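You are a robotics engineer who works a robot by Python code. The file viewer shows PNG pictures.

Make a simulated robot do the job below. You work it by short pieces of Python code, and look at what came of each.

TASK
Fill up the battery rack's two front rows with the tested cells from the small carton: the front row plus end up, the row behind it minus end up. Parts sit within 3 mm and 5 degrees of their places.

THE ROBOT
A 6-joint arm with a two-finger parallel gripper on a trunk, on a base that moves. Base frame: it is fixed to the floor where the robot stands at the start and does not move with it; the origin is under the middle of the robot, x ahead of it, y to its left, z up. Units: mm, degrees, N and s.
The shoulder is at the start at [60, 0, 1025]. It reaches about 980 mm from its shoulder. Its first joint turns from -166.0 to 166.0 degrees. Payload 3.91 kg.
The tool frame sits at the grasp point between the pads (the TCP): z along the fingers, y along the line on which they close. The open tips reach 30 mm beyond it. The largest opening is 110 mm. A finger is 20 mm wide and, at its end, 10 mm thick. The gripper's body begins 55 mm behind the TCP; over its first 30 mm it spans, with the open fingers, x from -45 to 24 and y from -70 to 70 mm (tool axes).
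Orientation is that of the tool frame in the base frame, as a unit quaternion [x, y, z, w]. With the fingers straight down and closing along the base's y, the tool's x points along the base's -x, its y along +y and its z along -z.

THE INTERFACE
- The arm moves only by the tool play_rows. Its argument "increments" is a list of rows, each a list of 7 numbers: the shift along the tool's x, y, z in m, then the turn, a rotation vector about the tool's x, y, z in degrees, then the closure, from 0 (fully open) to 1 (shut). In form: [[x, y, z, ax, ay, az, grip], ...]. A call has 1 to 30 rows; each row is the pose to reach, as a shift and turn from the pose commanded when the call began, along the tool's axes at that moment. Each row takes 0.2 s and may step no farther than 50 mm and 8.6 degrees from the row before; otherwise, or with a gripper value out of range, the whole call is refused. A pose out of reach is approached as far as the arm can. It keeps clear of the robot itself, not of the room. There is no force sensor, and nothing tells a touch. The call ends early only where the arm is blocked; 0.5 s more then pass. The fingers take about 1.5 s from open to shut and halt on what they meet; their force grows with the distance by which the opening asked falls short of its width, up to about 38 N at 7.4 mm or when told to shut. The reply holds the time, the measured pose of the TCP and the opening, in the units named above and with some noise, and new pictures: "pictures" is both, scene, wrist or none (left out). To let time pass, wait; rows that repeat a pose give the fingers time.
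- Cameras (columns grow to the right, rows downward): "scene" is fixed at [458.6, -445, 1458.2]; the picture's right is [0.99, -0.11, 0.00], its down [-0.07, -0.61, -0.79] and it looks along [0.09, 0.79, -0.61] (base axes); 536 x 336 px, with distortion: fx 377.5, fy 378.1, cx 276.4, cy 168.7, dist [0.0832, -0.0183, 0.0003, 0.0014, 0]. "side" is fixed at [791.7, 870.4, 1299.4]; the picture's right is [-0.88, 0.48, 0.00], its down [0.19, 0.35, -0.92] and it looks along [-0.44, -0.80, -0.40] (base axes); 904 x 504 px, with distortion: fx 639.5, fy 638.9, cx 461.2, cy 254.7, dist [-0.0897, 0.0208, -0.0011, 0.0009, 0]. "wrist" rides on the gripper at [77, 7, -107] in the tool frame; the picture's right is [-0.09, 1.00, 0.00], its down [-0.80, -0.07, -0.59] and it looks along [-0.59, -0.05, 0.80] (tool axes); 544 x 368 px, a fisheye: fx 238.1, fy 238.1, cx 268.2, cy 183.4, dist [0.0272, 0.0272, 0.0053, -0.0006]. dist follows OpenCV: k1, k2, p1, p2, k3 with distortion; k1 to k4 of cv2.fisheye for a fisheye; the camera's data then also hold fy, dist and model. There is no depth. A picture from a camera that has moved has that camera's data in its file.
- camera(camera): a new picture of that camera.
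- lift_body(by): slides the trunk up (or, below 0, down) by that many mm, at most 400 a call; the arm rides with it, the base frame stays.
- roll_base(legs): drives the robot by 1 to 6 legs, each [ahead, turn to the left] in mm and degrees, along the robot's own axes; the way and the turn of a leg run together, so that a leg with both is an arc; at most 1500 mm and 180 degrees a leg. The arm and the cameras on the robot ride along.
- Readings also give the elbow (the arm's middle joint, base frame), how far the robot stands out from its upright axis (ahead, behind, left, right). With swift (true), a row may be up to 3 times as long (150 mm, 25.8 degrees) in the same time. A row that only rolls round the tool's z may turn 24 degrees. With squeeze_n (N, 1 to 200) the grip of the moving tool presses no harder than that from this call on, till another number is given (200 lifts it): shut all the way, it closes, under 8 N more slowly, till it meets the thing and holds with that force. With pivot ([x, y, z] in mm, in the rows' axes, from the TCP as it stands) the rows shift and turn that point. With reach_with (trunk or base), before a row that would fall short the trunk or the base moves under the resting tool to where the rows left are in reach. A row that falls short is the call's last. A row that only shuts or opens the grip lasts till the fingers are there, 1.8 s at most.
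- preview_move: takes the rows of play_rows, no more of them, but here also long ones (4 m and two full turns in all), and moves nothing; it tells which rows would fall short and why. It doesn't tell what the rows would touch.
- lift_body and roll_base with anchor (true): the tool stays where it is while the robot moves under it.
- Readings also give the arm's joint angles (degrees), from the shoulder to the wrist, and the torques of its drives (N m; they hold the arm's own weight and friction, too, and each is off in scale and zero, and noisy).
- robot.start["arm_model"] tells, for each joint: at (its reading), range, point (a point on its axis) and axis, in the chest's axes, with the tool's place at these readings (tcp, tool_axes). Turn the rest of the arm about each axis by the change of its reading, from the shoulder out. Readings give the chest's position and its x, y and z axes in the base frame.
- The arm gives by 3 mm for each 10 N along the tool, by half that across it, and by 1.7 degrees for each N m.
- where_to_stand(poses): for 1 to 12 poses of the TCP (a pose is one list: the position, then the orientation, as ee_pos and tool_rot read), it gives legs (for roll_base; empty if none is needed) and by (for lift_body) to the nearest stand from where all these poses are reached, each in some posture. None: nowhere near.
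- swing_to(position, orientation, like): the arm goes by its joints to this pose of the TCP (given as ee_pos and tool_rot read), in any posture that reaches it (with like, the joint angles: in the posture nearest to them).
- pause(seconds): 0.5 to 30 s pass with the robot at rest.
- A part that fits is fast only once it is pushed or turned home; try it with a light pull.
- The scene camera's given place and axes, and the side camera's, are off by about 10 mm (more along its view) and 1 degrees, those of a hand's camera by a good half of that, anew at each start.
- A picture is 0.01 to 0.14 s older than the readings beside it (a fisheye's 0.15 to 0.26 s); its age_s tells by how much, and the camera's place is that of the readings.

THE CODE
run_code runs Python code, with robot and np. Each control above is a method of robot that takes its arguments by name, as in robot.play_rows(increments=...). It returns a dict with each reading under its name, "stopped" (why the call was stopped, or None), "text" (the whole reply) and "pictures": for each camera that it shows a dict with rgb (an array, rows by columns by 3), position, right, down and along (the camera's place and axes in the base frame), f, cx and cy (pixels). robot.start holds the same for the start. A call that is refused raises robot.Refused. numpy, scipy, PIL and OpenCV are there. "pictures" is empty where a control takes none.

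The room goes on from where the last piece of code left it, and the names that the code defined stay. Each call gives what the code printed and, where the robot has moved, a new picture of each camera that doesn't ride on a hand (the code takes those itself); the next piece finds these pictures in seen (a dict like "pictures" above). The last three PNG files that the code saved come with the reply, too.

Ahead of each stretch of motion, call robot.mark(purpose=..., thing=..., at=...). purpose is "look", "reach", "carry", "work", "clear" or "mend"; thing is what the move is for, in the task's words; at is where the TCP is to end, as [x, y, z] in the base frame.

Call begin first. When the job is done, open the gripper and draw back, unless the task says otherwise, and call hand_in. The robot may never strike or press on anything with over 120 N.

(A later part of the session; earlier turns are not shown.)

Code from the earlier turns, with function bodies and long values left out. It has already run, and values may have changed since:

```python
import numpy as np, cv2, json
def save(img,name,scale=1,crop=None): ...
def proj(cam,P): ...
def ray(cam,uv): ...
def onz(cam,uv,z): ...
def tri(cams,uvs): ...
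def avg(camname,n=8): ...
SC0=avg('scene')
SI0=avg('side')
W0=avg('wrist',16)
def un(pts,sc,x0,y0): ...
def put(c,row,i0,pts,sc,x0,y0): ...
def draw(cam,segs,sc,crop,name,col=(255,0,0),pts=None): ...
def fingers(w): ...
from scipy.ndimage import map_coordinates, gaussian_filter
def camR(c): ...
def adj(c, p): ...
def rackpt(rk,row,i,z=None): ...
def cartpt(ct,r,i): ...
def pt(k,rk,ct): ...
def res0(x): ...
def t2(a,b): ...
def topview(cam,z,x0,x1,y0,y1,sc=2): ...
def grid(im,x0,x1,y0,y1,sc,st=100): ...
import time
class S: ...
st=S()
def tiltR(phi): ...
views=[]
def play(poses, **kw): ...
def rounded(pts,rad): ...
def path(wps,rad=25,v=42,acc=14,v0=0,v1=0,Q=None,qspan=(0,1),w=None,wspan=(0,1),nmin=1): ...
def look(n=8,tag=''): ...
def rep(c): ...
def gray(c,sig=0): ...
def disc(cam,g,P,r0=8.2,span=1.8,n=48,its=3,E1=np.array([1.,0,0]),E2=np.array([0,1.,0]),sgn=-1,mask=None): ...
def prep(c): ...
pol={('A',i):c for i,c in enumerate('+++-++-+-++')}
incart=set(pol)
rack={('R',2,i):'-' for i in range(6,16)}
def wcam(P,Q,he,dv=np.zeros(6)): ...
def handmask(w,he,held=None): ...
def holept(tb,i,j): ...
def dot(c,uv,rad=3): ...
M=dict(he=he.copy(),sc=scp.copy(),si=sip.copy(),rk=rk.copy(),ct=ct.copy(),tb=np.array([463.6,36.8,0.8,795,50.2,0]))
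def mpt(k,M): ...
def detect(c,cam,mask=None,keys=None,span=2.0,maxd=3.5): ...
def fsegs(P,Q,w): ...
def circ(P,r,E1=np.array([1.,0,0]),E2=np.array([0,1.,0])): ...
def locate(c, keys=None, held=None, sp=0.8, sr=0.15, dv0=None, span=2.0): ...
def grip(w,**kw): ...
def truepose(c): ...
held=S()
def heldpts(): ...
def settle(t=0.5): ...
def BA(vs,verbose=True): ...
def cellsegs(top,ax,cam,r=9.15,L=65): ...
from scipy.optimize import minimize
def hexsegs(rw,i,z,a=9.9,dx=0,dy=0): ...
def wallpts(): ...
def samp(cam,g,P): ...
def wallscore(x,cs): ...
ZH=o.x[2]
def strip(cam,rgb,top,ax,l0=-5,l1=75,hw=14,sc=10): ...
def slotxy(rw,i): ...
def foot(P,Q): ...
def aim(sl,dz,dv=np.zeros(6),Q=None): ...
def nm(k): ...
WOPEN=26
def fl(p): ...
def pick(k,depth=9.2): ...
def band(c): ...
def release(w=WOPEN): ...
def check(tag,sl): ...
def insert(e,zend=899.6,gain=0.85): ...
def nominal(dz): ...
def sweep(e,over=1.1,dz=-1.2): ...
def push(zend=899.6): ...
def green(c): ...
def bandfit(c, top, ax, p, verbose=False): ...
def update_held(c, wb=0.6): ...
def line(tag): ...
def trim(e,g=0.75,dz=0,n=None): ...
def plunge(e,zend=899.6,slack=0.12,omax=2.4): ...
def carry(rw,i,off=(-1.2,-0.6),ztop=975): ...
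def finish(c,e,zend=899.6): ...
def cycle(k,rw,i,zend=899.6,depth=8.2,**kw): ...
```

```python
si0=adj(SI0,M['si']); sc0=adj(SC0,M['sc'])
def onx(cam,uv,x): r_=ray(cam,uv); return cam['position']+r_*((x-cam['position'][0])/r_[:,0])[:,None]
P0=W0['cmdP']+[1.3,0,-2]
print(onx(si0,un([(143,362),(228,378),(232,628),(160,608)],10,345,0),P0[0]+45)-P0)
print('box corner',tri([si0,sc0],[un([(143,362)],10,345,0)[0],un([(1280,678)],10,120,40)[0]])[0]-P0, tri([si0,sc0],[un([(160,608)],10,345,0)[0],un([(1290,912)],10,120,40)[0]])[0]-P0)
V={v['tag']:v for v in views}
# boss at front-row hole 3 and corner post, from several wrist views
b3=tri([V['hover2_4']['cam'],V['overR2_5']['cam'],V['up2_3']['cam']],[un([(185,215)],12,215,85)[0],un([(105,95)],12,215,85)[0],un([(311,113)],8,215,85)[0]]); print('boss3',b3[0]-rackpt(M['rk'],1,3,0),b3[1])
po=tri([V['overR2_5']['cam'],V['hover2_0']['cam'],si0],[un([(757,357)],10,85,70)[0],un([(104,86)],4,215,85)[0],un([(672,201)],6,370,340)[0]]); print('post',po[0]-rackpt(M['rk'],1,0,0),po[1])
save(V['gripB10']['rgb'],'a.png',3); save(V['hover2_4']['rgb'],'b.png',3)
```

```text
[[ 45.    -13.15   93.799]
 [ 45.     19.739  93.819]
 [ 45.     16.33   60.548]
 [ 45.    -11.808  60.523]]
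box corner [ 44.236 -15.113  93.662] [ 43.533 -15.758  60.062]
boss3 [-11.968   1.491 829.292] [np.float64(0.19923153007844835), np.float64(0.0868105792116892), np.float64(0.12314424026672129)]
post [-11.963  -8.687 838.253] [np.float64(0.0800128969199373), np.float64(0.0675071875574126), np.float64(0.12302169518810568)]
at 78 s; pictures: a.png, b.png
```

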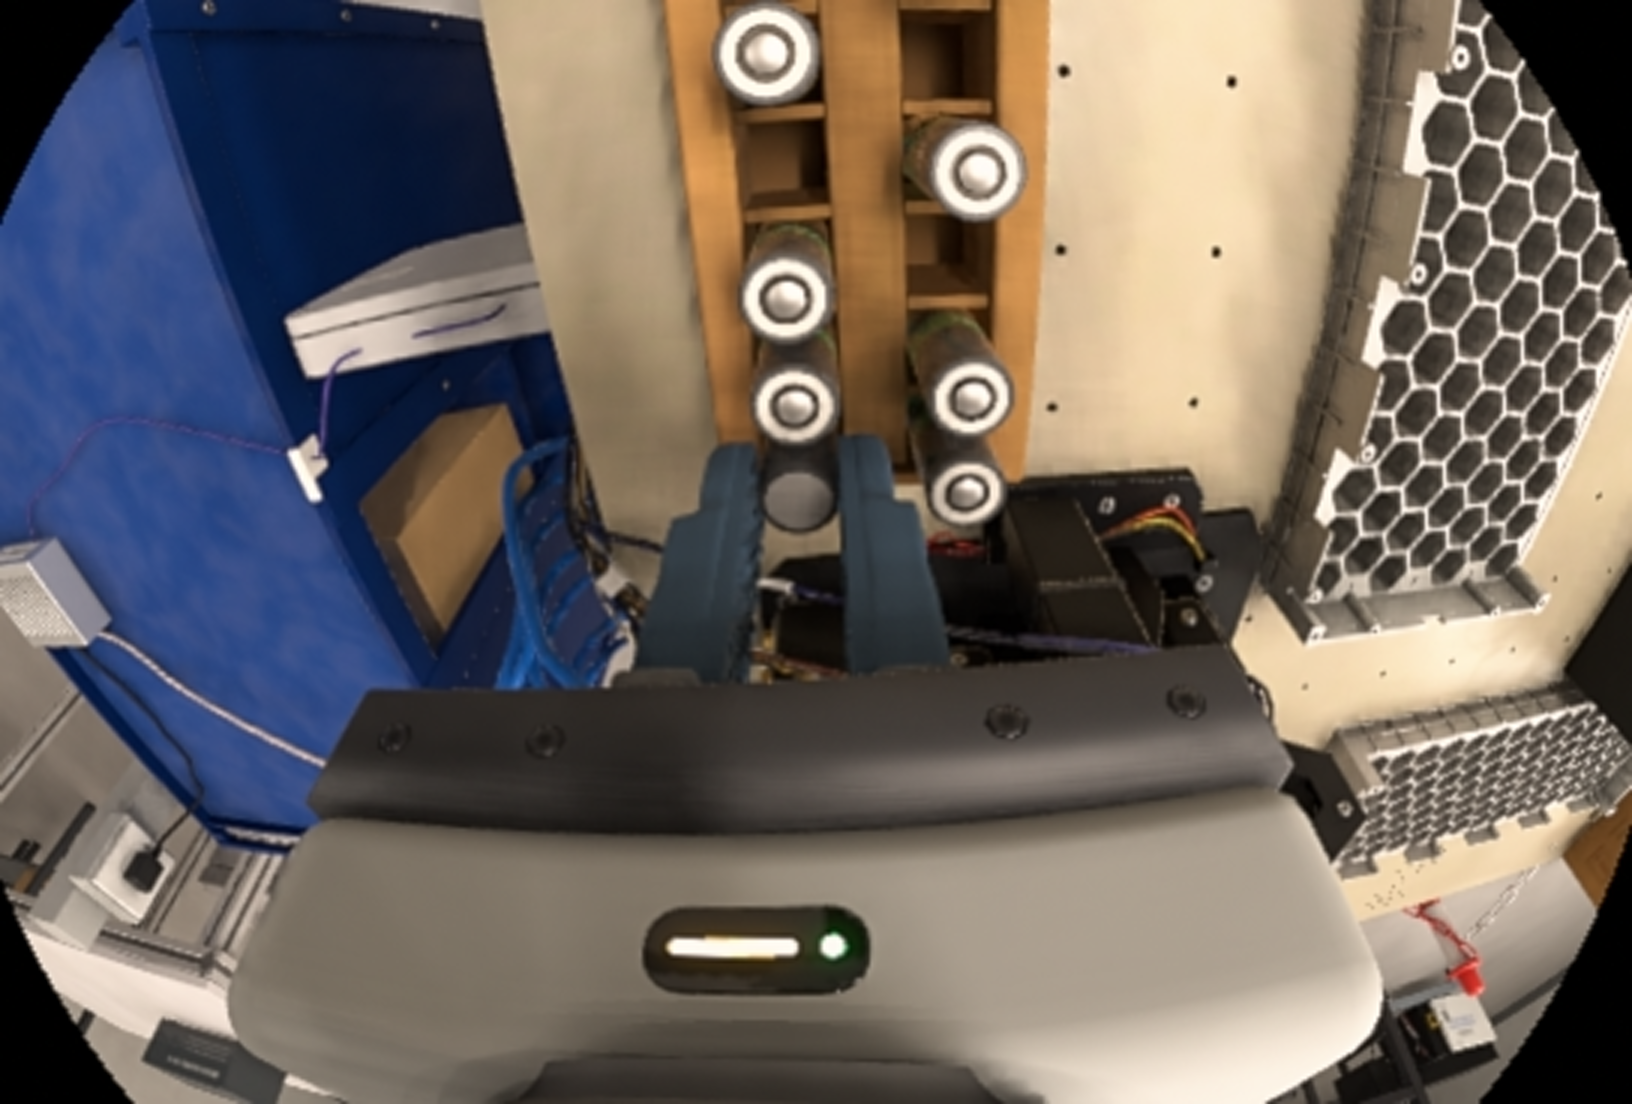

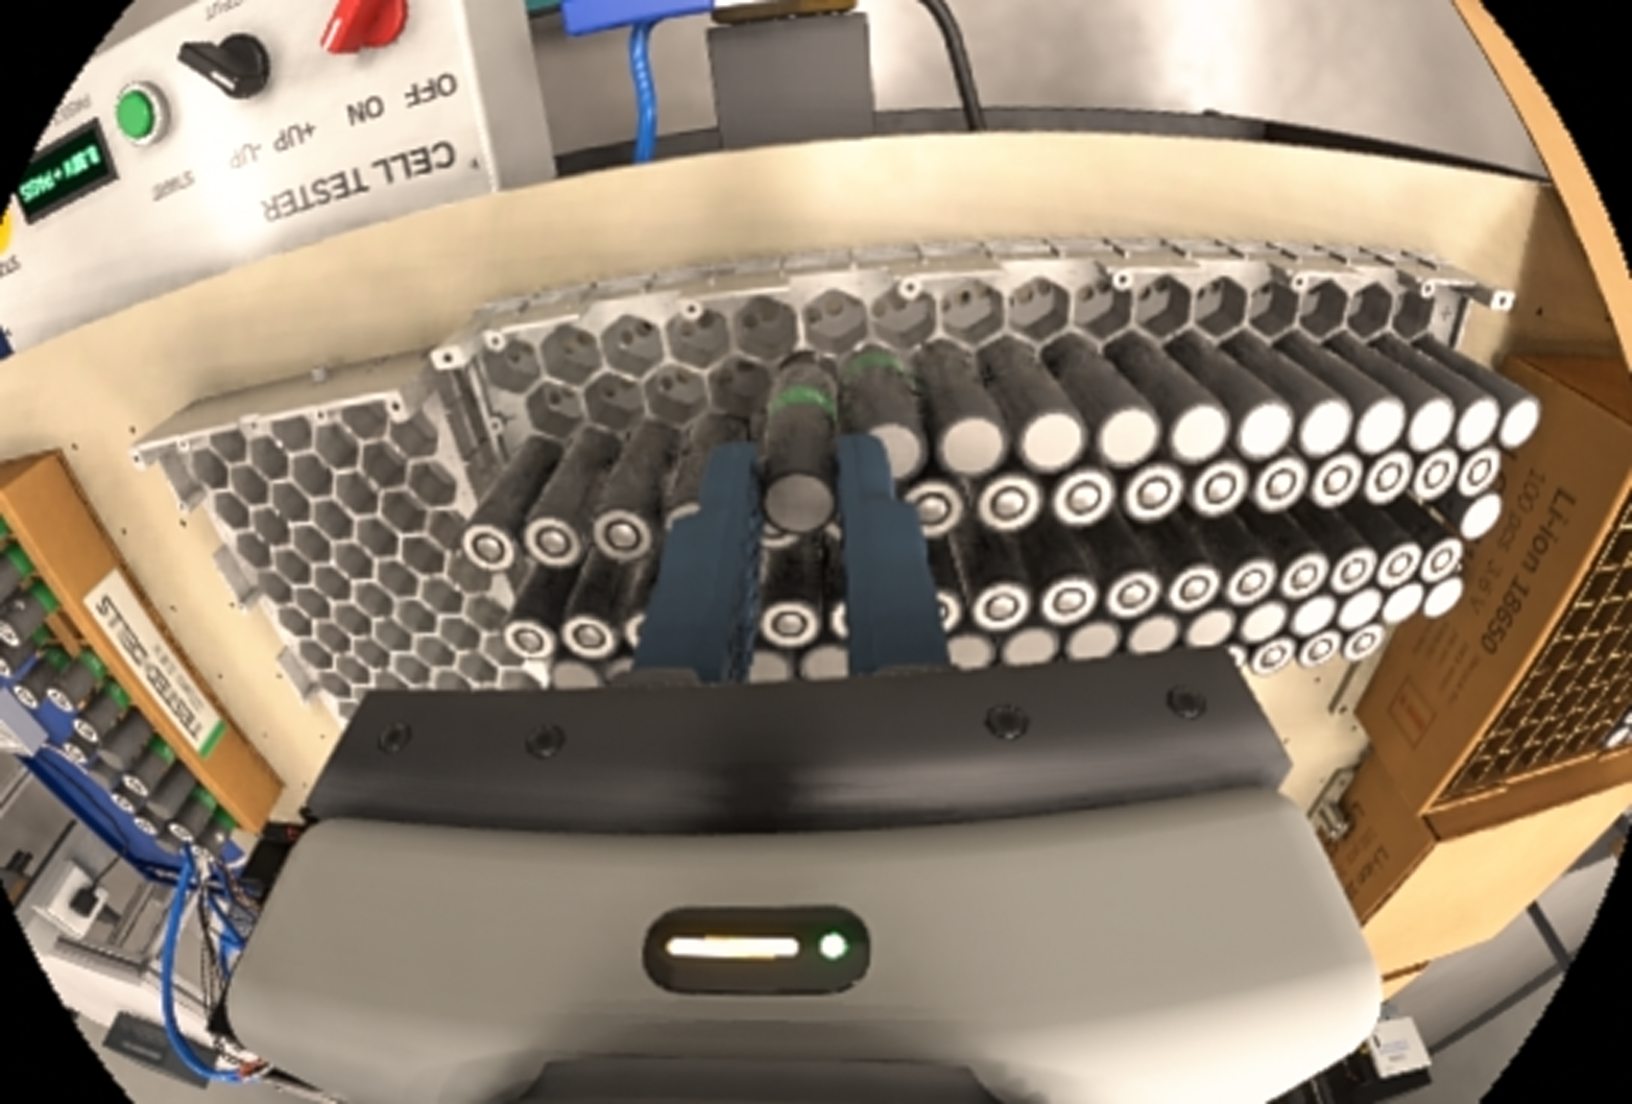

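```python
dvR=np.array([-0.45,-0.45,-0.05]); dvC=np.array([-0.25,-0.25,-0.3])
def pick(k,depth=8.2,dx=-1.0):
    Pc=mpt(k,M); t=Pc+[dx,0,30-depth]-dvC
    robot.mark(purpose='reach',thing=nm(k)+' in the small carton',at=fl(t))
    p0=st.P.copy()
    ps=path([[p0[0],p0[1],930],[t[0],t[1],935],t],rad=[28,30],w=WOPEN,wspan=(0,0.3),acc=12)
    play(ps+[(t,st.R,11)])
    incart.discard(k); c=look(tag='grip%s%d'%k); cam=locate(c,dv0=np.r_[dvC,0,0,0]); d=disc(cam,prep(c),Pc,r0=7.3 if pol[k]=='-' else 7.8)
    TP,TQ=truepose(c); sh=d[0]-Pc
    held.top=TQ.inv().apply(d[0]-TP); ax=np.array([0,-0.7*sh[1]/65,-1.]); held.ax=TQ.inv().apply(ax/np.linalg.norm(ax)); held.pol=pol[k]
    print('  top moved',sh[:2].round(2),'r',round(d[1],2),'held',held.top.round(2),held.ax.round(4))
    assert 15.5<c['w']<18.5
    return c
def carry(rw,i,ztop=975,oy=-2.0):
    sl=slotxy(rw,i); held.sl=sl; held.k=('R',rw,i); t=nominal(2.1); boss=(i%3==0)
    held.top0,held.ax0,held.sa=held.top.copy(),held.ax.copy(),0.003
    robot.mark(purpose='carry',thing='tested cell, plus end up, to the rack\'s front row',at=fl([t[0],t[1],899.5]))
    p0=st.P.copy(); o=np.array([-1.5,oy,0])
    wp=[[p0[0],p0[1],ztop],[t[0]+o[0],t[1]+o[1],ztop+8],[t[0]+o[0],t[1]+o[1],949]]
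    wp+=[t+[1.3,0,17],t+[1.3,0,9],t+[0.7,0,0]] if boss else [t+[0,0,10],t]
    play(path(wp,rad=[26,24,3,2,2],acc=12)); settle()
    return line('hover%d_%d'%(rw,i))
pick(('A',10),dx=-3.0); c,e=carry(1,15)
TP,TQ=truepose(c); draw(c['cam'],cellsegs(TP+TQ.apply(held.top),TQ.apply(held.ax),c['cam'],9.05)[1:]+[hexsegs(1,15,ZH,9.3)],10,(215,85,320,190),'a.png'); save(c['rgb'],'b.png',2)
```

```text
gripA10 dv [-0.56  0.01 -0.65  0.21 -0.16 -0.  ] n 12 rms 0.11 ee-cmd [ 0.2 -0.1 -1.2] w 17.0
  top moved [0.31 0.02] r 7.51 held [-3.56 -0.32 21.46] [ 0.003 -0.004  1.   ]
hover1_15 dv [-1.46  0.57 -0.05  0.21 -0.05  0.08] n 25 rms 0.18 ee-cmd [ 1.5  0.9 -0. ] w 17.0
  top shift [0.09 0.08] foot-slot [-0.24  1.34  2.1 ] torq [1.36, -28.98, 0.32, -8.01, 0.04, 0.05, -0.1]
  band [-0.22  0.12] top [-0.09  0.08] foot change -0.08 0.04 slip 0.16
  e [-0.15  1.45  2.26]
at 88 s; pictures: scene, side, a.png, b.png
```

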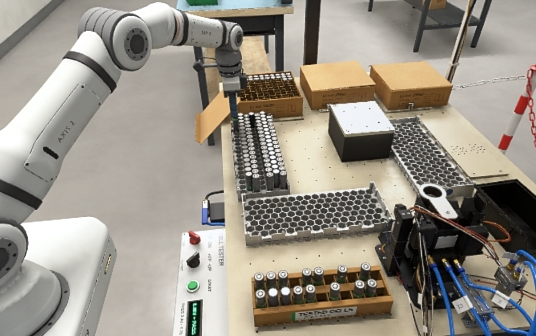

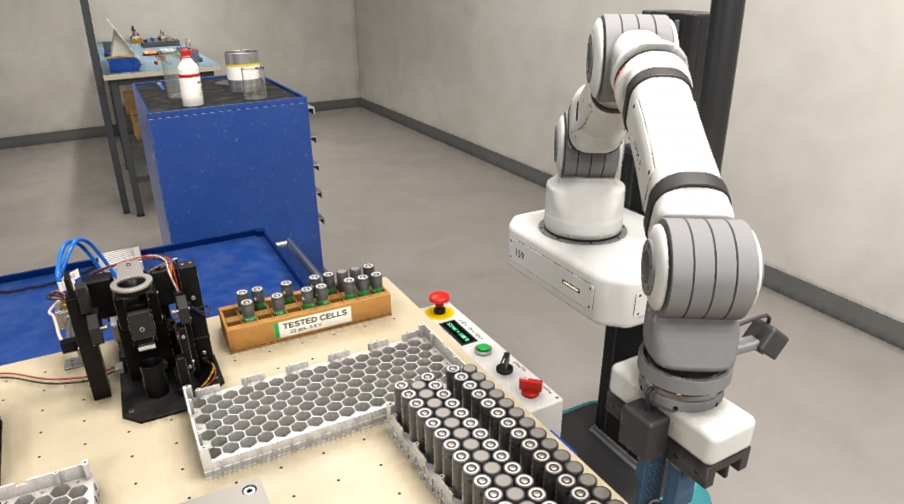

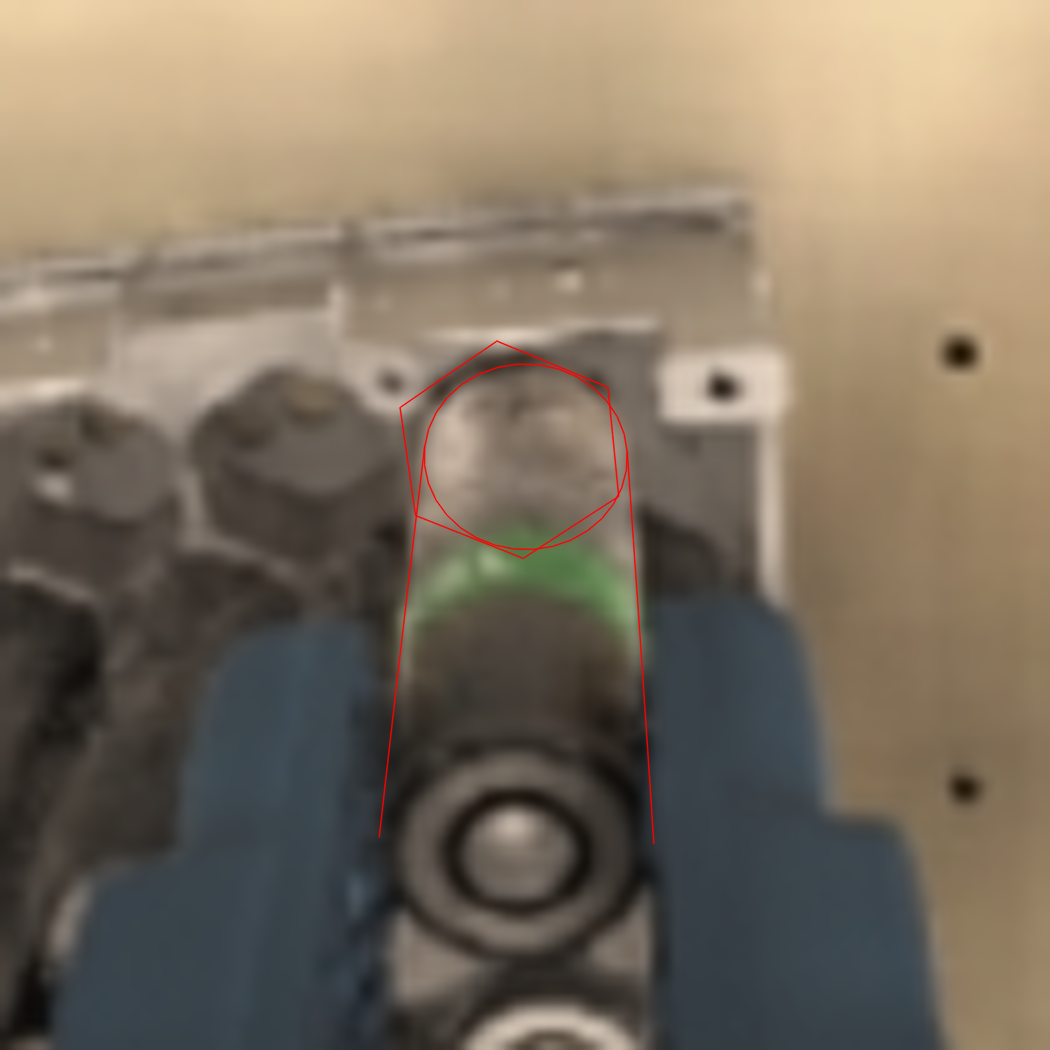

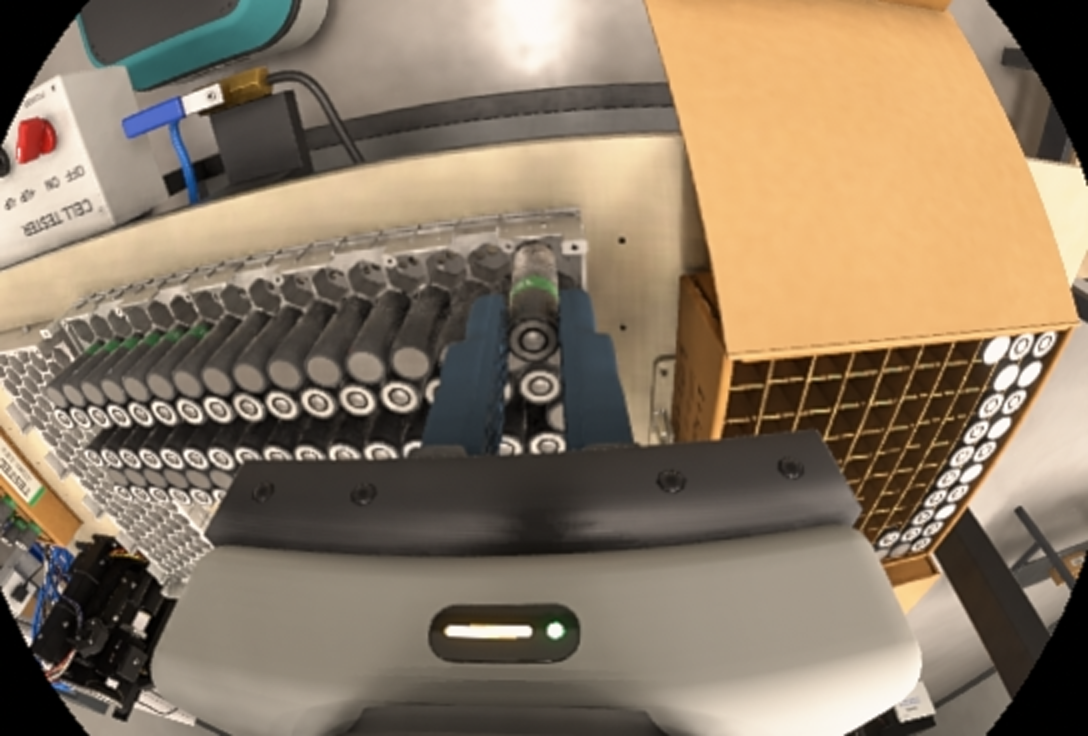

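```python
HOLES=[('H',i,j) for i in range(6) for j in (-2,0,1)]+[('H',i,j) for i in range(3,6) for j in range(6,12)]+[('H',i,12) for i in range(0,3)]
c=views[-1]; locate(c,held=heldpts(),dv0=c['dv'],sp=2)
def goodviews():
    vs=[v for v in views if 'obs' in v and (v['tag'] in('start','in1','in2','overR2_5') or v['tag'][:4] in('grip','hove'))]
    for v in vs:
        if v['tag']!='in1': v['sp']=np.array([.6,.6,.6,.1,.1,.08])
    return vs
vs=goodviews(); old={k:M[k].copy() for k in M}
t0=time.time(); BA(vs); print(time.time()-t0)
e_=proj(c['cam'],[mpt(k,M) for k in c['obs']])-c['_uv']
for k,x_ in zip(c['obs'],e_): print(k,x_.round(2),end='; ')
```

```text
hover1_15 dv [-1.14  0.5  -0.41  0.14 -0.04  0.01] n 24 rms 0.18 ee-cmd [ 1.5  0.9 -0. ] w 17.0
he [ 2.146 -1.088 -4.817  0.427 -0.312 -0.318] +- [0.12 0.21 0.53 0.03 0.03 0.04]
sc [-0.604 -7.951 14.686 -0.592  0.445  1.024] +- [0.95 0.83 0.84 0.05 0.06 0.06]
si [-2.934  2.799 -0.375  0.024  0.035  0.228] +- [0.75 0.71 0.66 0.04 0.05 0.04]
rk [460.317 296.905   1.136 866.587  19.822  17.072] +- [0.35 0.19 0.04 0.51 0.01 0.01]
ct [475.597   3.509  -1.037 865.742  22.478  35.866] +- [0.36 0.21 0.04 0.52 0.02 0.04]
tb [462.612  37.096   0.671 797.93   50.017   0.279] +- [0.35 0.2  0.04 0.52 0.03 0.02]
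fg [ 9.369  0.952  0.    -0.     0.    -0.   ] +- [0.19 0.25 1.   1.   1.   1.  ]
start [ 0.56  0.42  0.3   0.05 -0.05 -0.05] rms 0.123 50
in1 [-0.74  0.56  0.68 -0.08 -0.06 -0.05] rms 0.104 54
in2 [ 0.79 -0.4   0.54 -0.08  0.09 -0.04] rms 0.084 22
gripA3 [-0.1   0.39  0.28 -0.08  0.1  -0.01] rms 0.086 17
overR2_5 [ 0.49  0.49  0.21 -0.03  0.   -0.05] rms 0.127 55
hoverR2_5 [-0.41 -0.11 -0.12 -0.06  0.04 -0.05] rms 0.096 34
gripB5 [-0.16 -0.03 -0.04 -0.03  0.07  0.  ] rms 0.1 13
hover2_4 [ 0.94 -0.92 -0.6  -0.02  0.13  0.01] rms 0.104 37
gripA6 [ 0.46 -0.55 -0.03 -0.09 -0.06  0.01] rms 0.084 17
hover2_3 [-0.02 -1.04  0.89 -0.08  0.04  0.02] rms 0.108 42
gripB7 [-0.34  0.82  0.4   0.09 -0.09  0.03] rms 0.071 12
hover2_2 [-1.27  0.26 -0.27  0.1   0.04  0.05] rms 0.09 45
gripA8 [-0.38 -0.2  -0.62  0.02 -0.16  0.05] rms 0.092 12
hover2_1 [ 1.07  0.27  0.49  0.01 -0.09  0.05] rms 0.081 52
gripB10 [-0.15 -0.44 -0.5  -0.01  0.03  0.04] rms 0.069 10
hover2_0 [-0.9  -0.58 -0.37 -0.04  0.03  0.01] rms 0.093 53
gripA10 [-0.27  0.29 -0.37  0.14 -0.09 -0.03] rms 0.076 12
hover1_15 [-0.32  1.01 -0.23  0.12  0.01 -0.05] rms 0.17 24
sc 0.128
si 0.121
cam in tool [  80.537    9.465 -110.226]
7.752010107040405
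('R', 2, 6) [-0.2  -0.23]; ('R', 2, 7) [-0.26 -0.28]; ('R', 2, 8) [ 0.03 -0.08]; ('R', 2, 10) [-0.44 -0.43]; ('R', 2, 11) [-0.08 -0.02]; ('R', 3, 2) [0.1  0.08]; ('R', 3, 3) [0.13 0.04]; ('R', 3, 4) [0.11 0.17]; ('R', 3, 5) [0.26 0.1 ]; ('R', 3, 7) [0.14 0.09]; ('R', 3, 8) [0.13 0.21]; ('R', 3, 9) [0.21 0.14]; ('R', 3, 10) [0.16 0.17]; ('R', 3, 11) [0.05 0.03]; ('R', 3, 15) [0.02 0.22]; ('R', 5, 2) [0.08 0.04]; ('R', 5, 4) [0.15 0.06]; ('R', 5, 5) [0.12 0.01]; ('R', 2, 5) [-0.14 -0.15]; ('R', 2, 3) [-0.22 -0.17]; ('R', 2, 2) [-0.13 -0.17]; ('R', 2, 1) [-0.02 -0.03]; ('R', 2, 0) [-0.29 -0.08]; ('H', 0, 12) [-0.22  0.02];
at 88 s; pictures: none, as the robot has not moved
```

```python
WP,WN=wallpts()
o=minimize(wallscore,[0,0,818],args=([V['overR2_5'],views[0],views[1]],),method='Nelder-Mead',options=dict(initial_simplex=np.array([[0,0,818],[.5,0,818],[0,.5,818],[0,0,819.]]))); print('walls',o.x); ZH=o.x[2]
hv=np.array([v['dv'] for v in views if v['tag'][:5]=='hover']); gv=np.array([v['dv'] for v in views if v['tag'][:4]=='grip']); print(hv.mean(0),hv.std(0),gv.mean(0),gv.std(0))
dvR=np.array([-0.05,-0.05,0.05]); dvC=np.array([-0.1,0.0,-0.1])
def heldfrom(cg,k):
    Pc=mpt(k,M); d=disc(cg['cam'],prep(cg),Pc,r0=7.3 if pol[k]=='-' else 7.6); TP,TQ=truepose(cg); sh=d[0]-Pc
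    held.top=TQ.inv().apply(d[0]-TP); ax=np.array([0,-0.7*sh[1]/65,-1.]); held.ax=TQ.inv().apply(ax/np.linalg.norm(ax)); print('moved',sh[:2].round(2),held.top,held.ax)
    held.top0,held.ax0=held.top.copy(),held.ax.copy()
heldfrom(views[-2],('A',10)); update_held(c); held.sl=slotxy(1,15)
def localwalls(c,i0,z=None,span=5):
    P=[];N=[]
    for i in range(max(0,i0-span),min(15,i0+span)):
        if ('R',1,i) in rack or ('R',1,i+1) in rack or i in(i0,i0-1): continue
        h=hexsegs(1,i,ZH); C=rackpt(M['rk'],1,i,ZH); mid=(h[1]+h[2])/2; n=(mid-C)/np.linalg.norm(mid-C)
        for t_ in (0.35,0.5,0.65,0.8): P.append(h[1]*(1-t_)+h[2]*t_);N.append(n)
    P,N=np.array(P),np.array(N); g=prep(c); ds=np.arange(-1.2,1.21,0.05)
    sc=[np.mean(samp(c['cam'],g,P+N*d)-0.5*(samp(c['cam'],g,P+N*(d+1.6))+samp(c['cam'],g,P+N*(d-1.6)))) for d in ds]
    return ds[np.argmax(sc)]
for name,keys in (('all',None),('plus',[k for k in rack if rack[k]=='+']+HOLES)):
    locate(c,keys=keys,held=heldpts(),dv0=c['dv'],sp=1.0,sr=0.1); TP,TQ=truepose(c); print(name,'e',(foot(TP,TQ)-held.sl).round(2),'walls dy',localwalls(c,15))
draw(c['cam'],cellsegs(TP+TQ.apply(held.top),TQ.apply(held.ax),c['cam'],9.05)[1:]+[hexsegs(1,i,ZH,9.3) for i in range(11,16)],12,(180,100,310,170),'a.png');
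```

```text
walls [ -0.197  -0.043 817.877]
[-0.13  -0.158 -0.03   0.004  0.028  0.007] [0.811 0.684 0.488 0.07  0.059 0.039] [-0.134  0.042 -0.125  0.006 -0.028  0.013] [0.26  0.453 0.358 0.079 0.088 0.027]
moved [ 0.28 -0.05] [-3.574 -0.321 21.483] [ 0.002 -0.002  1.   ]
  band [-0.19  0.08] top [-0.09  0.08] foot change -0.07 0.0 slip 0.15
hover1_15 dv [-0.37  1.03 -0.22  0.12 -0.01 -0.04] n 25 rms 0.17 ee-cmd [ 1.5  0.9 -0. ] w 17.0
all e [0.14 1.32 1.92] walls dy -0.049999999999998934
hover1_15 dv [ 0.03  1.   -0.47  0.08  0.05 -0.07] n 14 rms 0.06 ee-cmd [ 1.5  0.9 -0. ] w 17.0
plus e [0.45 1.22 1.67] walls dy -0.09999999999999898
at 88 s; pictures: a.png
```

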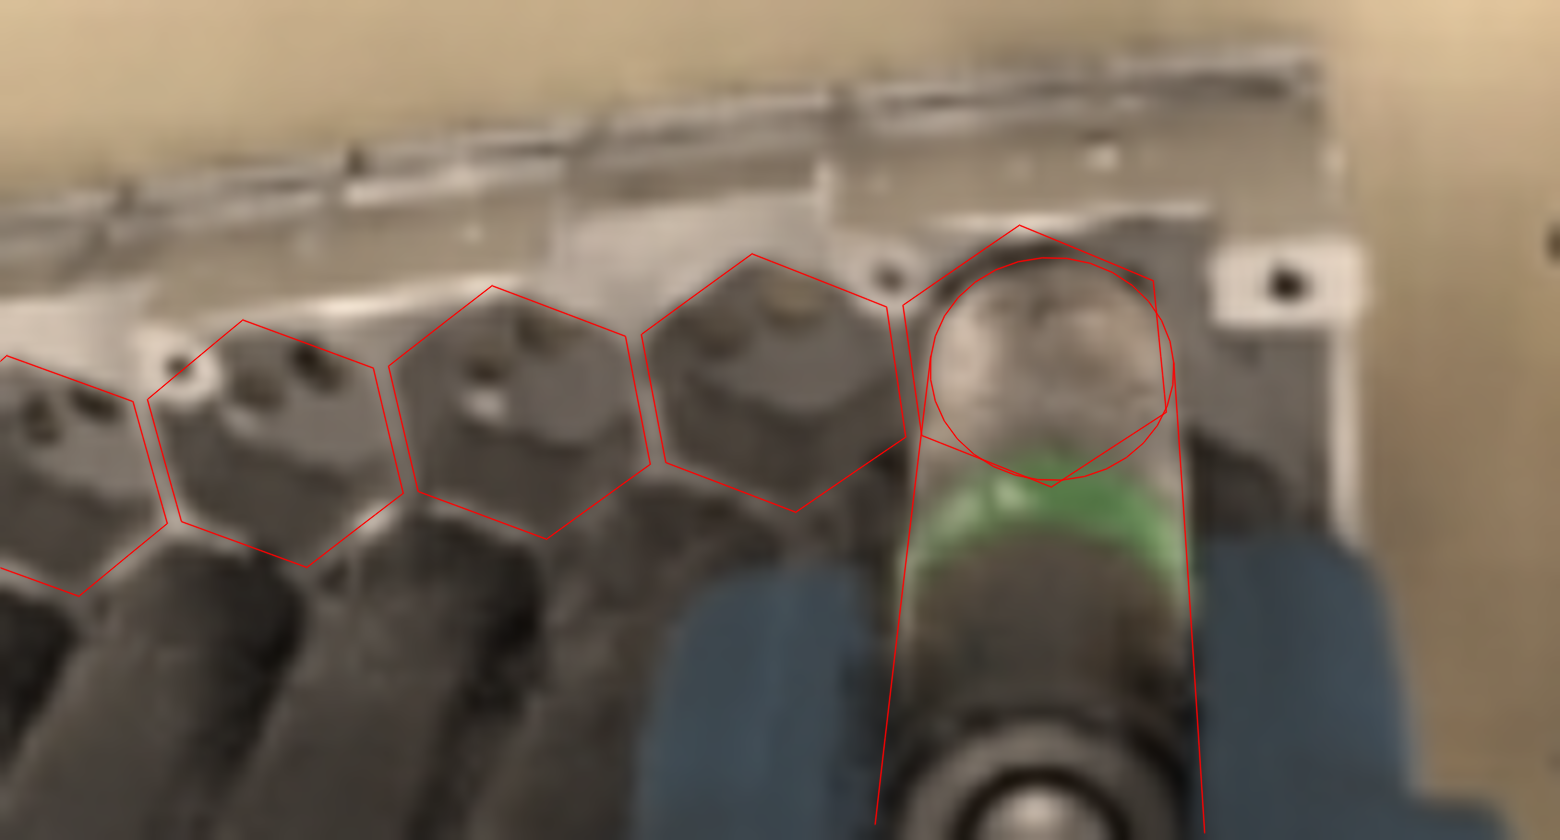

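```python
_detect=detect
def detect(c,cam,mask=None,keys=None,span=2.0,maxd=3.5):
    o=_detect(c,cam,mask,keys,span,maxd)
    return {k:(v[0],v[1]*(2.5 if pol.get(k)=='-' else 1)) for k,v in o.items()}
def slotxy(rw,i): return rackpt(M['rk'],rw,i,ZH)+[-0.12,-0.04,0]
held.sl=slotxy(1,15); e=foot(*truepose(c))-held.sl
ZEND=899.7
print(finish(c,e,ZEND))
```

```text
stroke h 1.82 D 3.79 lat [-0.9  -2.23]
in1_15 dv [-0.14 -0.63  0.58  0.23 -0.02 -0.09] n 19 rms 0.24 ee-cmd [ 1.2 -0.3 -0.1] w 17.0
  top shift [-0.02 -0.03] foot-slot [-0.07 -0.24 -3.93] torq [1.19, -29.11, 0.39, -8.31, 0.23, -0.24, -0.13]
rel1_15 dv [-0.13  0.31  0.3  -0.1   0.01 -0.03] n 19 rms 0.22 ee-cmd [0.9 0.3 0.4] w 25.6
  NOT SEATED? ('R', 1, 15) None
False
at 89 s; pictures: scene, side, c_1_15.png
```

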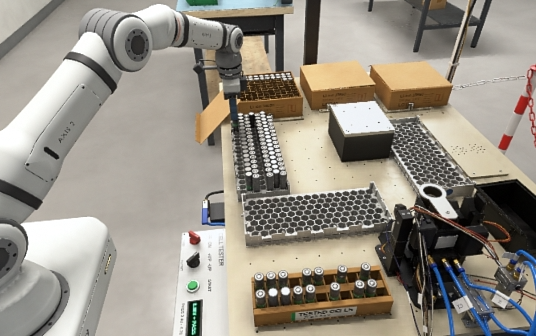

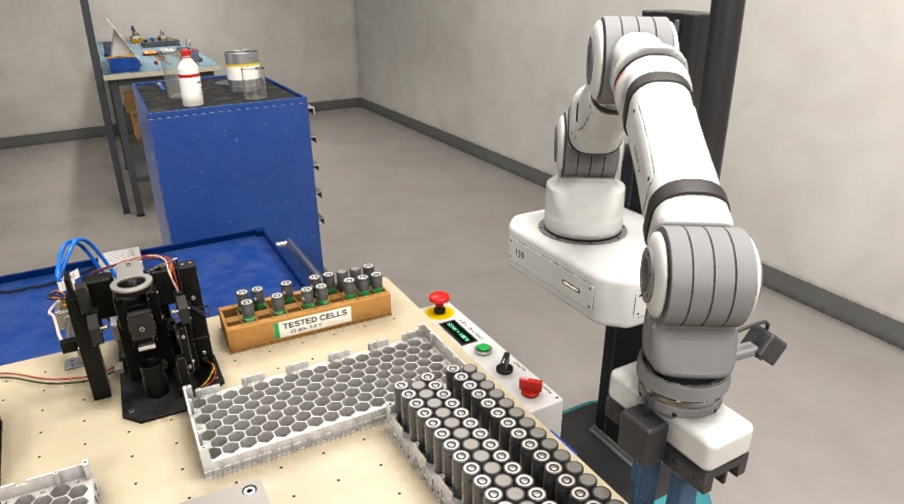

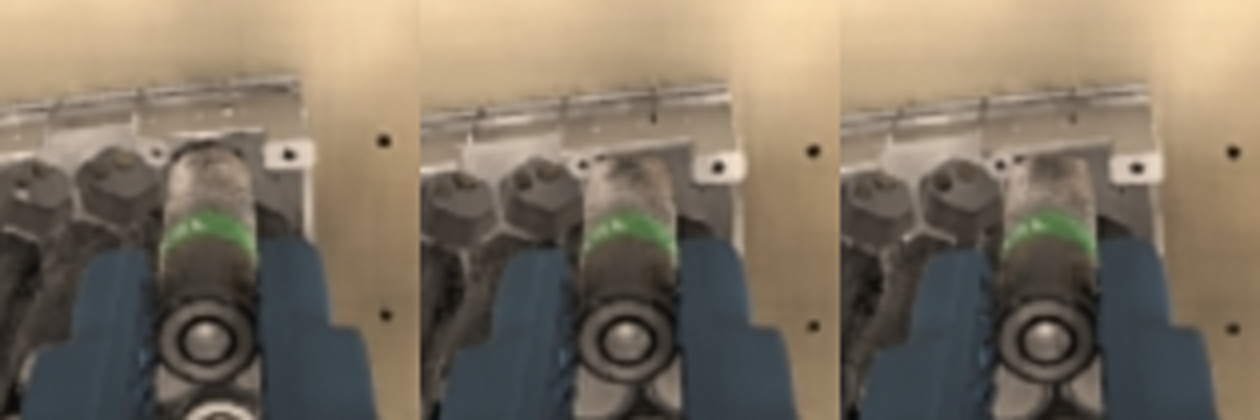

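```python
def seated(tag='seat'):
    k=held.k; c=look(tag=tag); cam=locate(c); P=mpt(k,M); d=disc(cam,prep(c),P,r0=7.3 if held.pol=='-' else 7.7,span=1.6)
    ok=d is not None and np.linalg.norm(d[0]-P)<0.9
    print('  seated' if ok else '  NOT SEATED?',k,None if d is None else ((d[0]-P)[:2].round(2),round(d[1],2),round(d[2],2)))
    if ok: rack[k]=held.pol
    return c,ok
c,ok=seated()
if not ok: settle(); c,ok=seated()
save(c['rgb'],'a.png',6,(215,85,320,190))
```

```text
seat dv [-0.08  0.31  0.27 -0.11  0.01 -0.03] n 18 rms 0.23 ee-cmd [0.9 0.3 0.4] w 25.6
  NOT SEATED? ('R', 1, 15) None
seat dv [-0.03  0.41  0.03 -0.01  0.   -0.02] n 21 rms 0.2 ee-cmd [ 0.6  0.2 -1.2] w 25.6
  seated ('R', 1, 15) (array([-0.31,  0.32]), np.float64(7.59), np.float64(0.13))
at 90 s; pictures: scene, side, a.png
```

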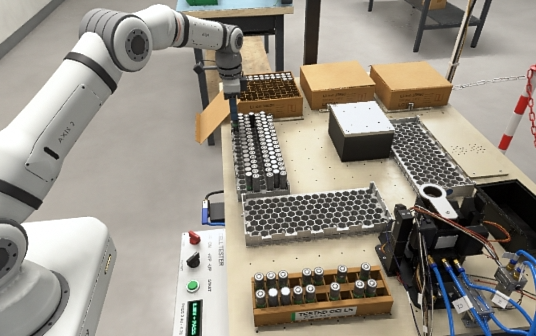

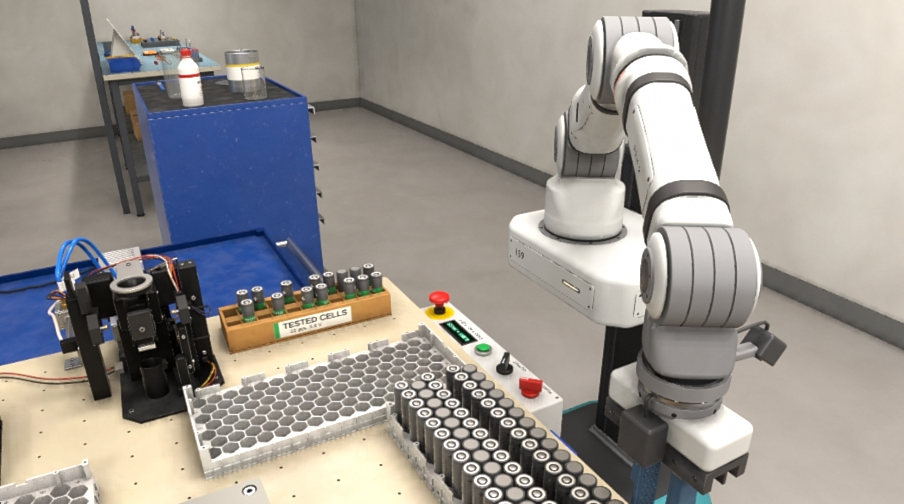

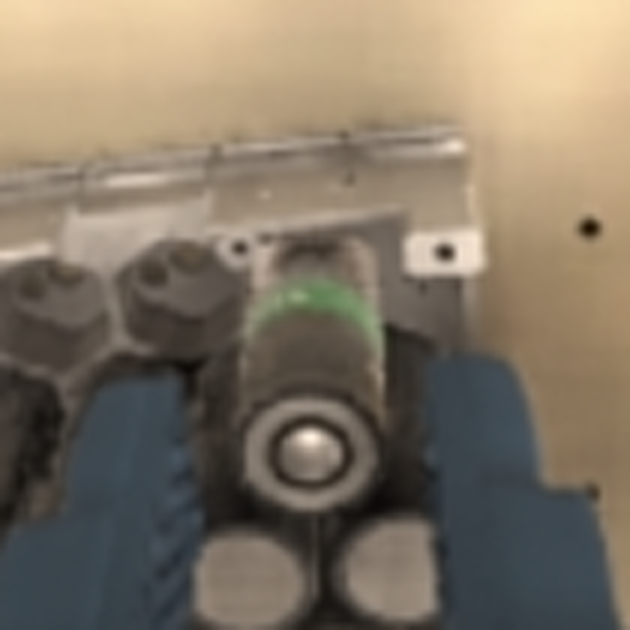

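```python
def release(w=WOPEN):
    robot.mark(purpose='clear',thing='tested cell in the rack',at=fl(st.P))
    grip(w); pol[held.k]=held.pol
    c,ok=seated('rel%d_%d'%held.k[1:])
    if not ok: settle(); c,ok=seated('rel%d_%d'%held.k[1:])
    return c,ok
def cycle(k,rw,i,depth=8.2,dx=-1.0,**kw):
    pick(k,depth=depth,dx=dx); c,e=carry(rw,i,**kw); return finish(c,e,ZEND)
for k,i in ((('A',9),14),(('B',9),13)):
    if not cycle(k,1,i): break
```

```text
gripA9 dv [ 1.49 -0.6  -0.33 -0.05 -0.05  0.01] n 10 rms 0.05 ee-cmd [ 1.5 -0.9 -0.4] w 16.9
  top moved [ 0.11 -0.91] r 7.56 held [ 0.5  -0.29 21.57] [0.001 0.011 1.   ]
hover1_14 dv [ 0.09  1.46  1.52 -0.06  0.06 -0.02] n 26 rms 0.25 ee-cmd [1.9 0.6 2.1] w 16.9
  top shift [-0.07  0.08] foot-slot [0.04 1.43 3.57] torq [1.29, -28.64, 0.24, -7.89, 0.04, 0.03, -0.09]
  band [0.03 0.05] top [0.07 0.08] foot change -0.02 -0.02 slip -0.11
  e [0.06 1.48 3.46]
  stroke h 3.61 D 4.80 lat [-0.07 -1.69]
in1_14 dv [-0.    0.83  0.86 -0.21  0.07 -0.02] n 23 rms 0.22 ee-cmd [1.1 0.2 1. ] w 16.9
  top shift [-0.02 -0.  ] foot-slot [-0.05  0.56 -3.99] torq [0.56, -28.06, 0.26, -8.38, 0.14, -0.39, -0.07]
rel1_14 dv [ 0.45  1.2   0.29  0.11  0.07 -0.05] n 21 rms 0.22 ee-cmd [1.3 0.4 0.7] w 25.7
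  seated ('R', 1, 14) (array([-0.25,  0.1 ]), np.float64(7.56), np.float64(0.15))
gripB9 dv [0.92 0.38 0.61 0.19 0.08 0.04] n 9 rms 0.06 ee-cmd [ 1.2 -0.3  1. ] w 17.0
  top moved [0.61 0.27] r 7.55 held [-0.61 -0.18 22.51] [-0.001 -0.006  1.   ]
hover1_13 dv [-0.17  2.02 -1.13  0.01  0.22 -0.06] n 24 rms 0.23 ee-cmd [ 0.9  1.4 -1.6] w 17.0
  top shift [-0.09  0.04] foot-slot [-0.45  2.08  0.91] torq [1.13, -27.88, 0.31, -7.88, 0.08, -0.04, -0.12]
  band [ 0.08 -0.24] top [0.08 0.04] foot change 0.0 -0.24 slip -0.13
  e [-0.45  1.88  0.78]
  stroke h 0.93 D 1.80 lat [ 0.75 -3.11]
in1_13 dv [ 0.5  -0.04  0.85 -0.01  0.22 -0.1 ] n 18 rms 0.24 ee-cmd [ 0.9  0.5 -0.8] w 17.0
  top shift [ 0.06 -0.03] foot-slot [ 0.21 -0.01 -4.97] torq [1.54, -28.16, 0.31, -7.78, 0.22, -0.31, -0.12]
rel1_13 dv [ 0.45  1.36  0.27 -0.16  0.12 -0.01] n 21 rms 0.23 ee-cmd [1.  0.9 0. ] w 26.0
  seated ('R', 1, 13) (array([-0.31,  0.15]), np.float64(7.58), np.float64(0.08))
at 114 s; pictures: scene, side, c_1_14.png, c_1_13.png
```

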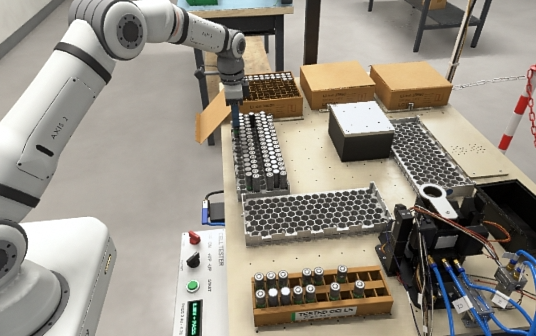

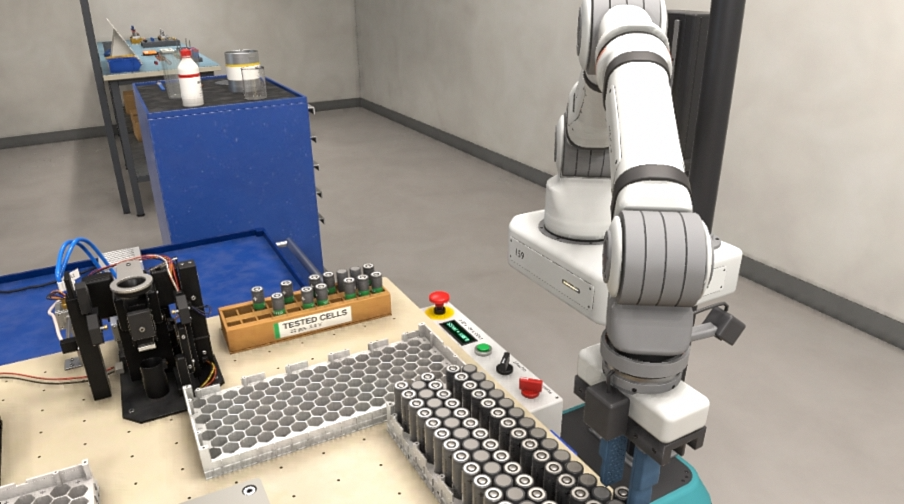

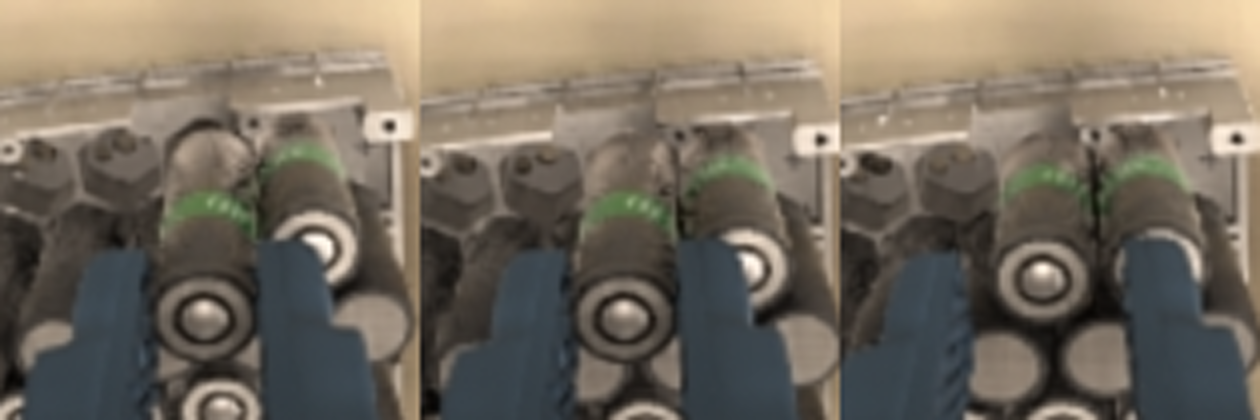

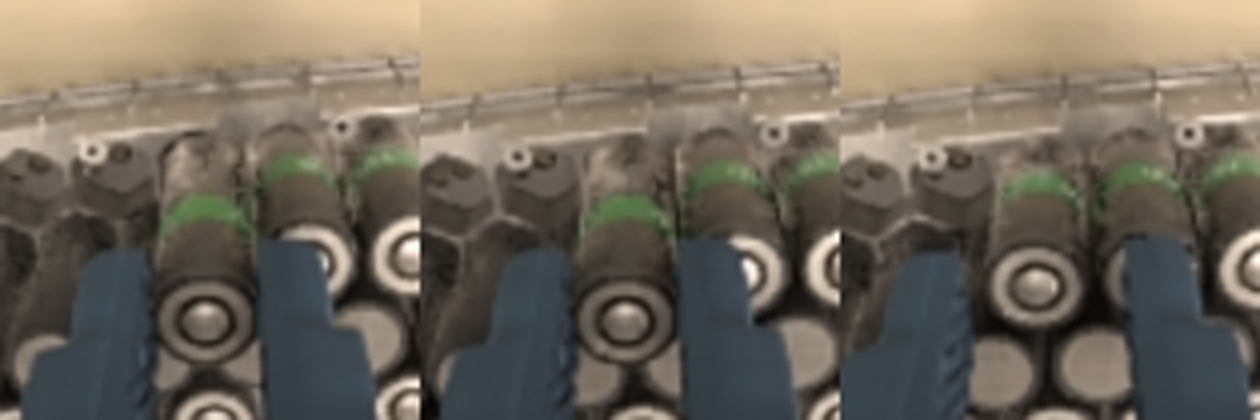

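```python
def darkdot(c,uv,rad=1.9):
    g=prep(c); u=np.array(uv,float); th=np.linspace(0,2*np.pi,16,endpoint=False)
    def f(p):
        ring=map_coordinates(g,[p[1]+2.3*np.sin(th),p[0]+2.3*np.cos(th)],order=3,prefilter=False)
        cen=map_coordinates(g,[p[1]+0.6*np.sin(th),p[0]+0.6*np.cos(th)],order=3,prefilter=False)
        return cen.mean()-0.5*(ring.mean()+np.sort(ring)[:6].mean())
    best=min(((f(u+[a,b]),a,b) for a in np.arange(-3,3.1,.5) for b in np.arange(-2,2.1,.5)))
    o=minimize(f,u+best[1:],method='Nelder-Mead',options=dict(initial_simplex=u+best[1:]+np.array([[0,0],[.3,0],[0,.3]]),xatol=.01))
    return (o.x,-o.fun)
def rackuv(P):
    d=np.array(P)[:2]-M['rk'][:2]; a=np.radians(M['rk'][2]); return np.array([np.cos(a)*d[0]+np.sin(a)*d[1],-np.sin(a)*d[0]+np.cos(a)*d[1]])
def rackw(u,v,z):
    a=np.radians(M['rk'][2]); return np.array([M['rk'][0]+np.cos(a)*u-np.sin(a)*v,M['rk'][1]+np.sin(a)*u+np.cos(a)*v,z])
BV=[3.4+57.3*j for j in range(6)]
for v in views:
    if v['tag'][:4] in('hove','over') and 'cam' in v:
        out=[]
        for bv in BV:
            P=rackw(-12,bv,829.5)
            if abs(P[1]-v['cmdP'][1])>110: continue
            u,sc=darkdot(v,proj(v['cam'],P)[0])
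            if sc>25: out.append(rackuv(onz(v['cam'],u,829.5)[0]).round(2))
        print(v['tag'],*out)
```

```text
overR2_5 [-12.23  61.25] [-12.32 119.65] [-12.22 178.88]
hoverR2_5 [-11.89   3.  ] [-12.03  61.37] [-12.06 119.56] [ -9.25 175.79]
hover2_4 [-12.05   2.98] [-12.13  61.27] [-12.11 119.61] [-10.01 174.02]
hover2_3 [-12.11   3.08] [-12.24  61.33] [-12.12 119.66]
hover2_2 [-11.84   3.09] [-11.9   61.51] [-11.94 119.66]
hover2_1 [-11.9    3.23] [-12.05  61.63] [-12.08 119.99]
hover2_0 [-11.96   3.44] [-11.94  61.72] [-12.06 120.04]
hover1_15 [-10.06 229.16] [-11.99 288.64]
hover1_14 [-12.04 178.13] [-12.16 236.52] [-12.1  288.85]
hover1_13 [-12.07 178.34] [ -9.04 233.02] [-11.87 288.8 ]
at 114 s; pictures: none, as the robot has not moved
```

```python
def cycle(k,rw,i,depth=8.2,dx=-1.0,**kw):
    global dvR
    dvR=np.array([0.,0.11*(i-4),0.05])
    pick(k,depth=depth,dx=dx); c,e=carry(rw,i,**kw); return finish(c,e,ZEND)
dvC=np.array([0.1,0.0,-0.1])
for k,i in ((('B',8),12),(('A',7),11),(('B',6),10)):
    if not cycle(k,1,i): break
```

```text
gripB8 dv [ 0.51  0.75 -0.77 -0.11 -0.27  0.01] n 10 rms 0.09 ee-cmd [ 0.3  0.8 -2.3] w 17.1
  top moved [ 0.08 -0.1 ] r 7.56 held [-0.57 -0.81 21.14] [0.005 0.003 1.   ]
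hover1_12 dv [ 0.24  1.26 -0.78 -0.1   0.1  -0.03] n 19 rms 0.21 ee-cmd [-0.4  2.  -0.2] w 17.1
  top shift [0.01 0.67] foot-slot [0.8  0.23 1.27] torq [1.41, -27.32, 0.37, -7.57, 0.03, 0.05, -0.1]
  band [-0.08  0.16] top [-0.01  0.68] foot change -0.04 -0.43 slip 0.03
  e [0.84 0.47 1.31]
  stroke h 1.46 D 4.23 lat [-2.03 -1.15]
in1_12 dv [-1.24  0.75 -0.49 -0.08  0.01 -0.03] n 20 rms 0.31 ee-cmd [ 0.9  1.1 -1.1] w 17.1
  top shift [-0.11 -0.06] foot-slot [-1.25 -0.25 -4.78] torq [2.37, -25.82, 0.33, -7.41, -0.14, 0.0, -0.12]
rel1_12 dv [-0.74  0.71 -0.49 -0.03  0.07 -0.06] n 21 rms 0.24 ee-cmd [ 1.1  1.1 -1.1] w 25.9
  seated ('R', 1, 12) (array([-0.08,  0.15]), np.float64(7.64), np.float64(0.16))
gripA7 dv [ 0.21 -0.15 -0.85 -0.1  -0.11  0.02] n 15 rms 0.08 ee-cmd [ 0.7 -0.3 -1.3] w 17.3
  top moved [-0.26 -0.45] r 7.54 held [-0.59 -0.26 21.05] [0.002 0.007 1.   ]
hover1_11 dv [ 0.68  0.5   0.08 -0.12  0.02 -0.05] n 24 rms 0.26 ee-cmd [ 1.   0.1 -0.7] w 17.3
  top shift [-0.08  0.05] foot-slot [ 0.65 -0.46  2.13] torq [1.42, -26.37, 0.26, -7.49, 0.03, 0.04, -0.1]
  band [-0.05 -0.18] top [0.08 0.05] foot change -0.06 -0.2 slip -0.1
  e [ 0.72 -0.61  2.03]
  stroke h 2.18 D 4.28 lat [-1.13  0.96]
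in1_11 dv [-0.12  1.31 -0.51 -0.19  0.02 -0.02] n 23 rms 0.28 ee-cmd [ 0.6  1.2 -1.5] w 17.3
  top shift [-0.02  0.  ] foot-slot [-0.15  0.25 -4.83] torq [2.12, -26.05, 0.35, -6.78, 0.04, 0.07, -0.12]
rel1_11 dv [-0.06  0.69 -0.51  0.04  0.02 -0.02] n 22 rms 0.25 ee-cmd [ 0.7  1.1 -1.5] w 26.1
  seated ('R', 1, 11) (array([-0.24,  0.19]), np.float64(7.57), np.float64(0.13))
gripB6 dv [-0.16  1.3  -0.91 -0.   -0.06  0.03] n 13 rms 0.11 ee-cmd [ 0.6  0.4 -1.8] w 16.8
  top moved [0.04 1.08] r 7.58 held [-1.28 -0.22 20.99] [ 0.001 -0.011  1.   ]
hover1_10 dv [ 1.64  0.48 -1.24 -0.03  0.04 -0.03] n 23 rms 0.25 ee-cmd [ 2.4  0.7 -2. ] w 16.8
  top shift [-0.04 -0.  ] foot-slot [ 1.57 -0.22  0.81] torq [1.42, -25.89, 0.17, -7.25, 0.03, 0.04, -0.1]
  band [0.11 0.1 ] top [ 0.04 -0.  ] foot change 0.04 0.09 slip -0.08
  e [ 1.53 -0.14  0.74]
  stroke h 0.89 D 1.80 lat [-2.75  0.25]
in1_10 dv [-0.78  0.82  3.2   0.04 -0.03 -0.01] n 23 rms 0.23 ee-cmd [0.1 1.5 2.4] w 16.8
  top shift [-0.02 -0.01] foot-slot [-0.74  0.22 -1.04] torq [1.52, -21.32, 0.29, -5.7, 0.12, -0.18, -0.13]
at 148 s; pictures: scene, side, c_1_12.png, c_1_11.png, c_1_10.png
```

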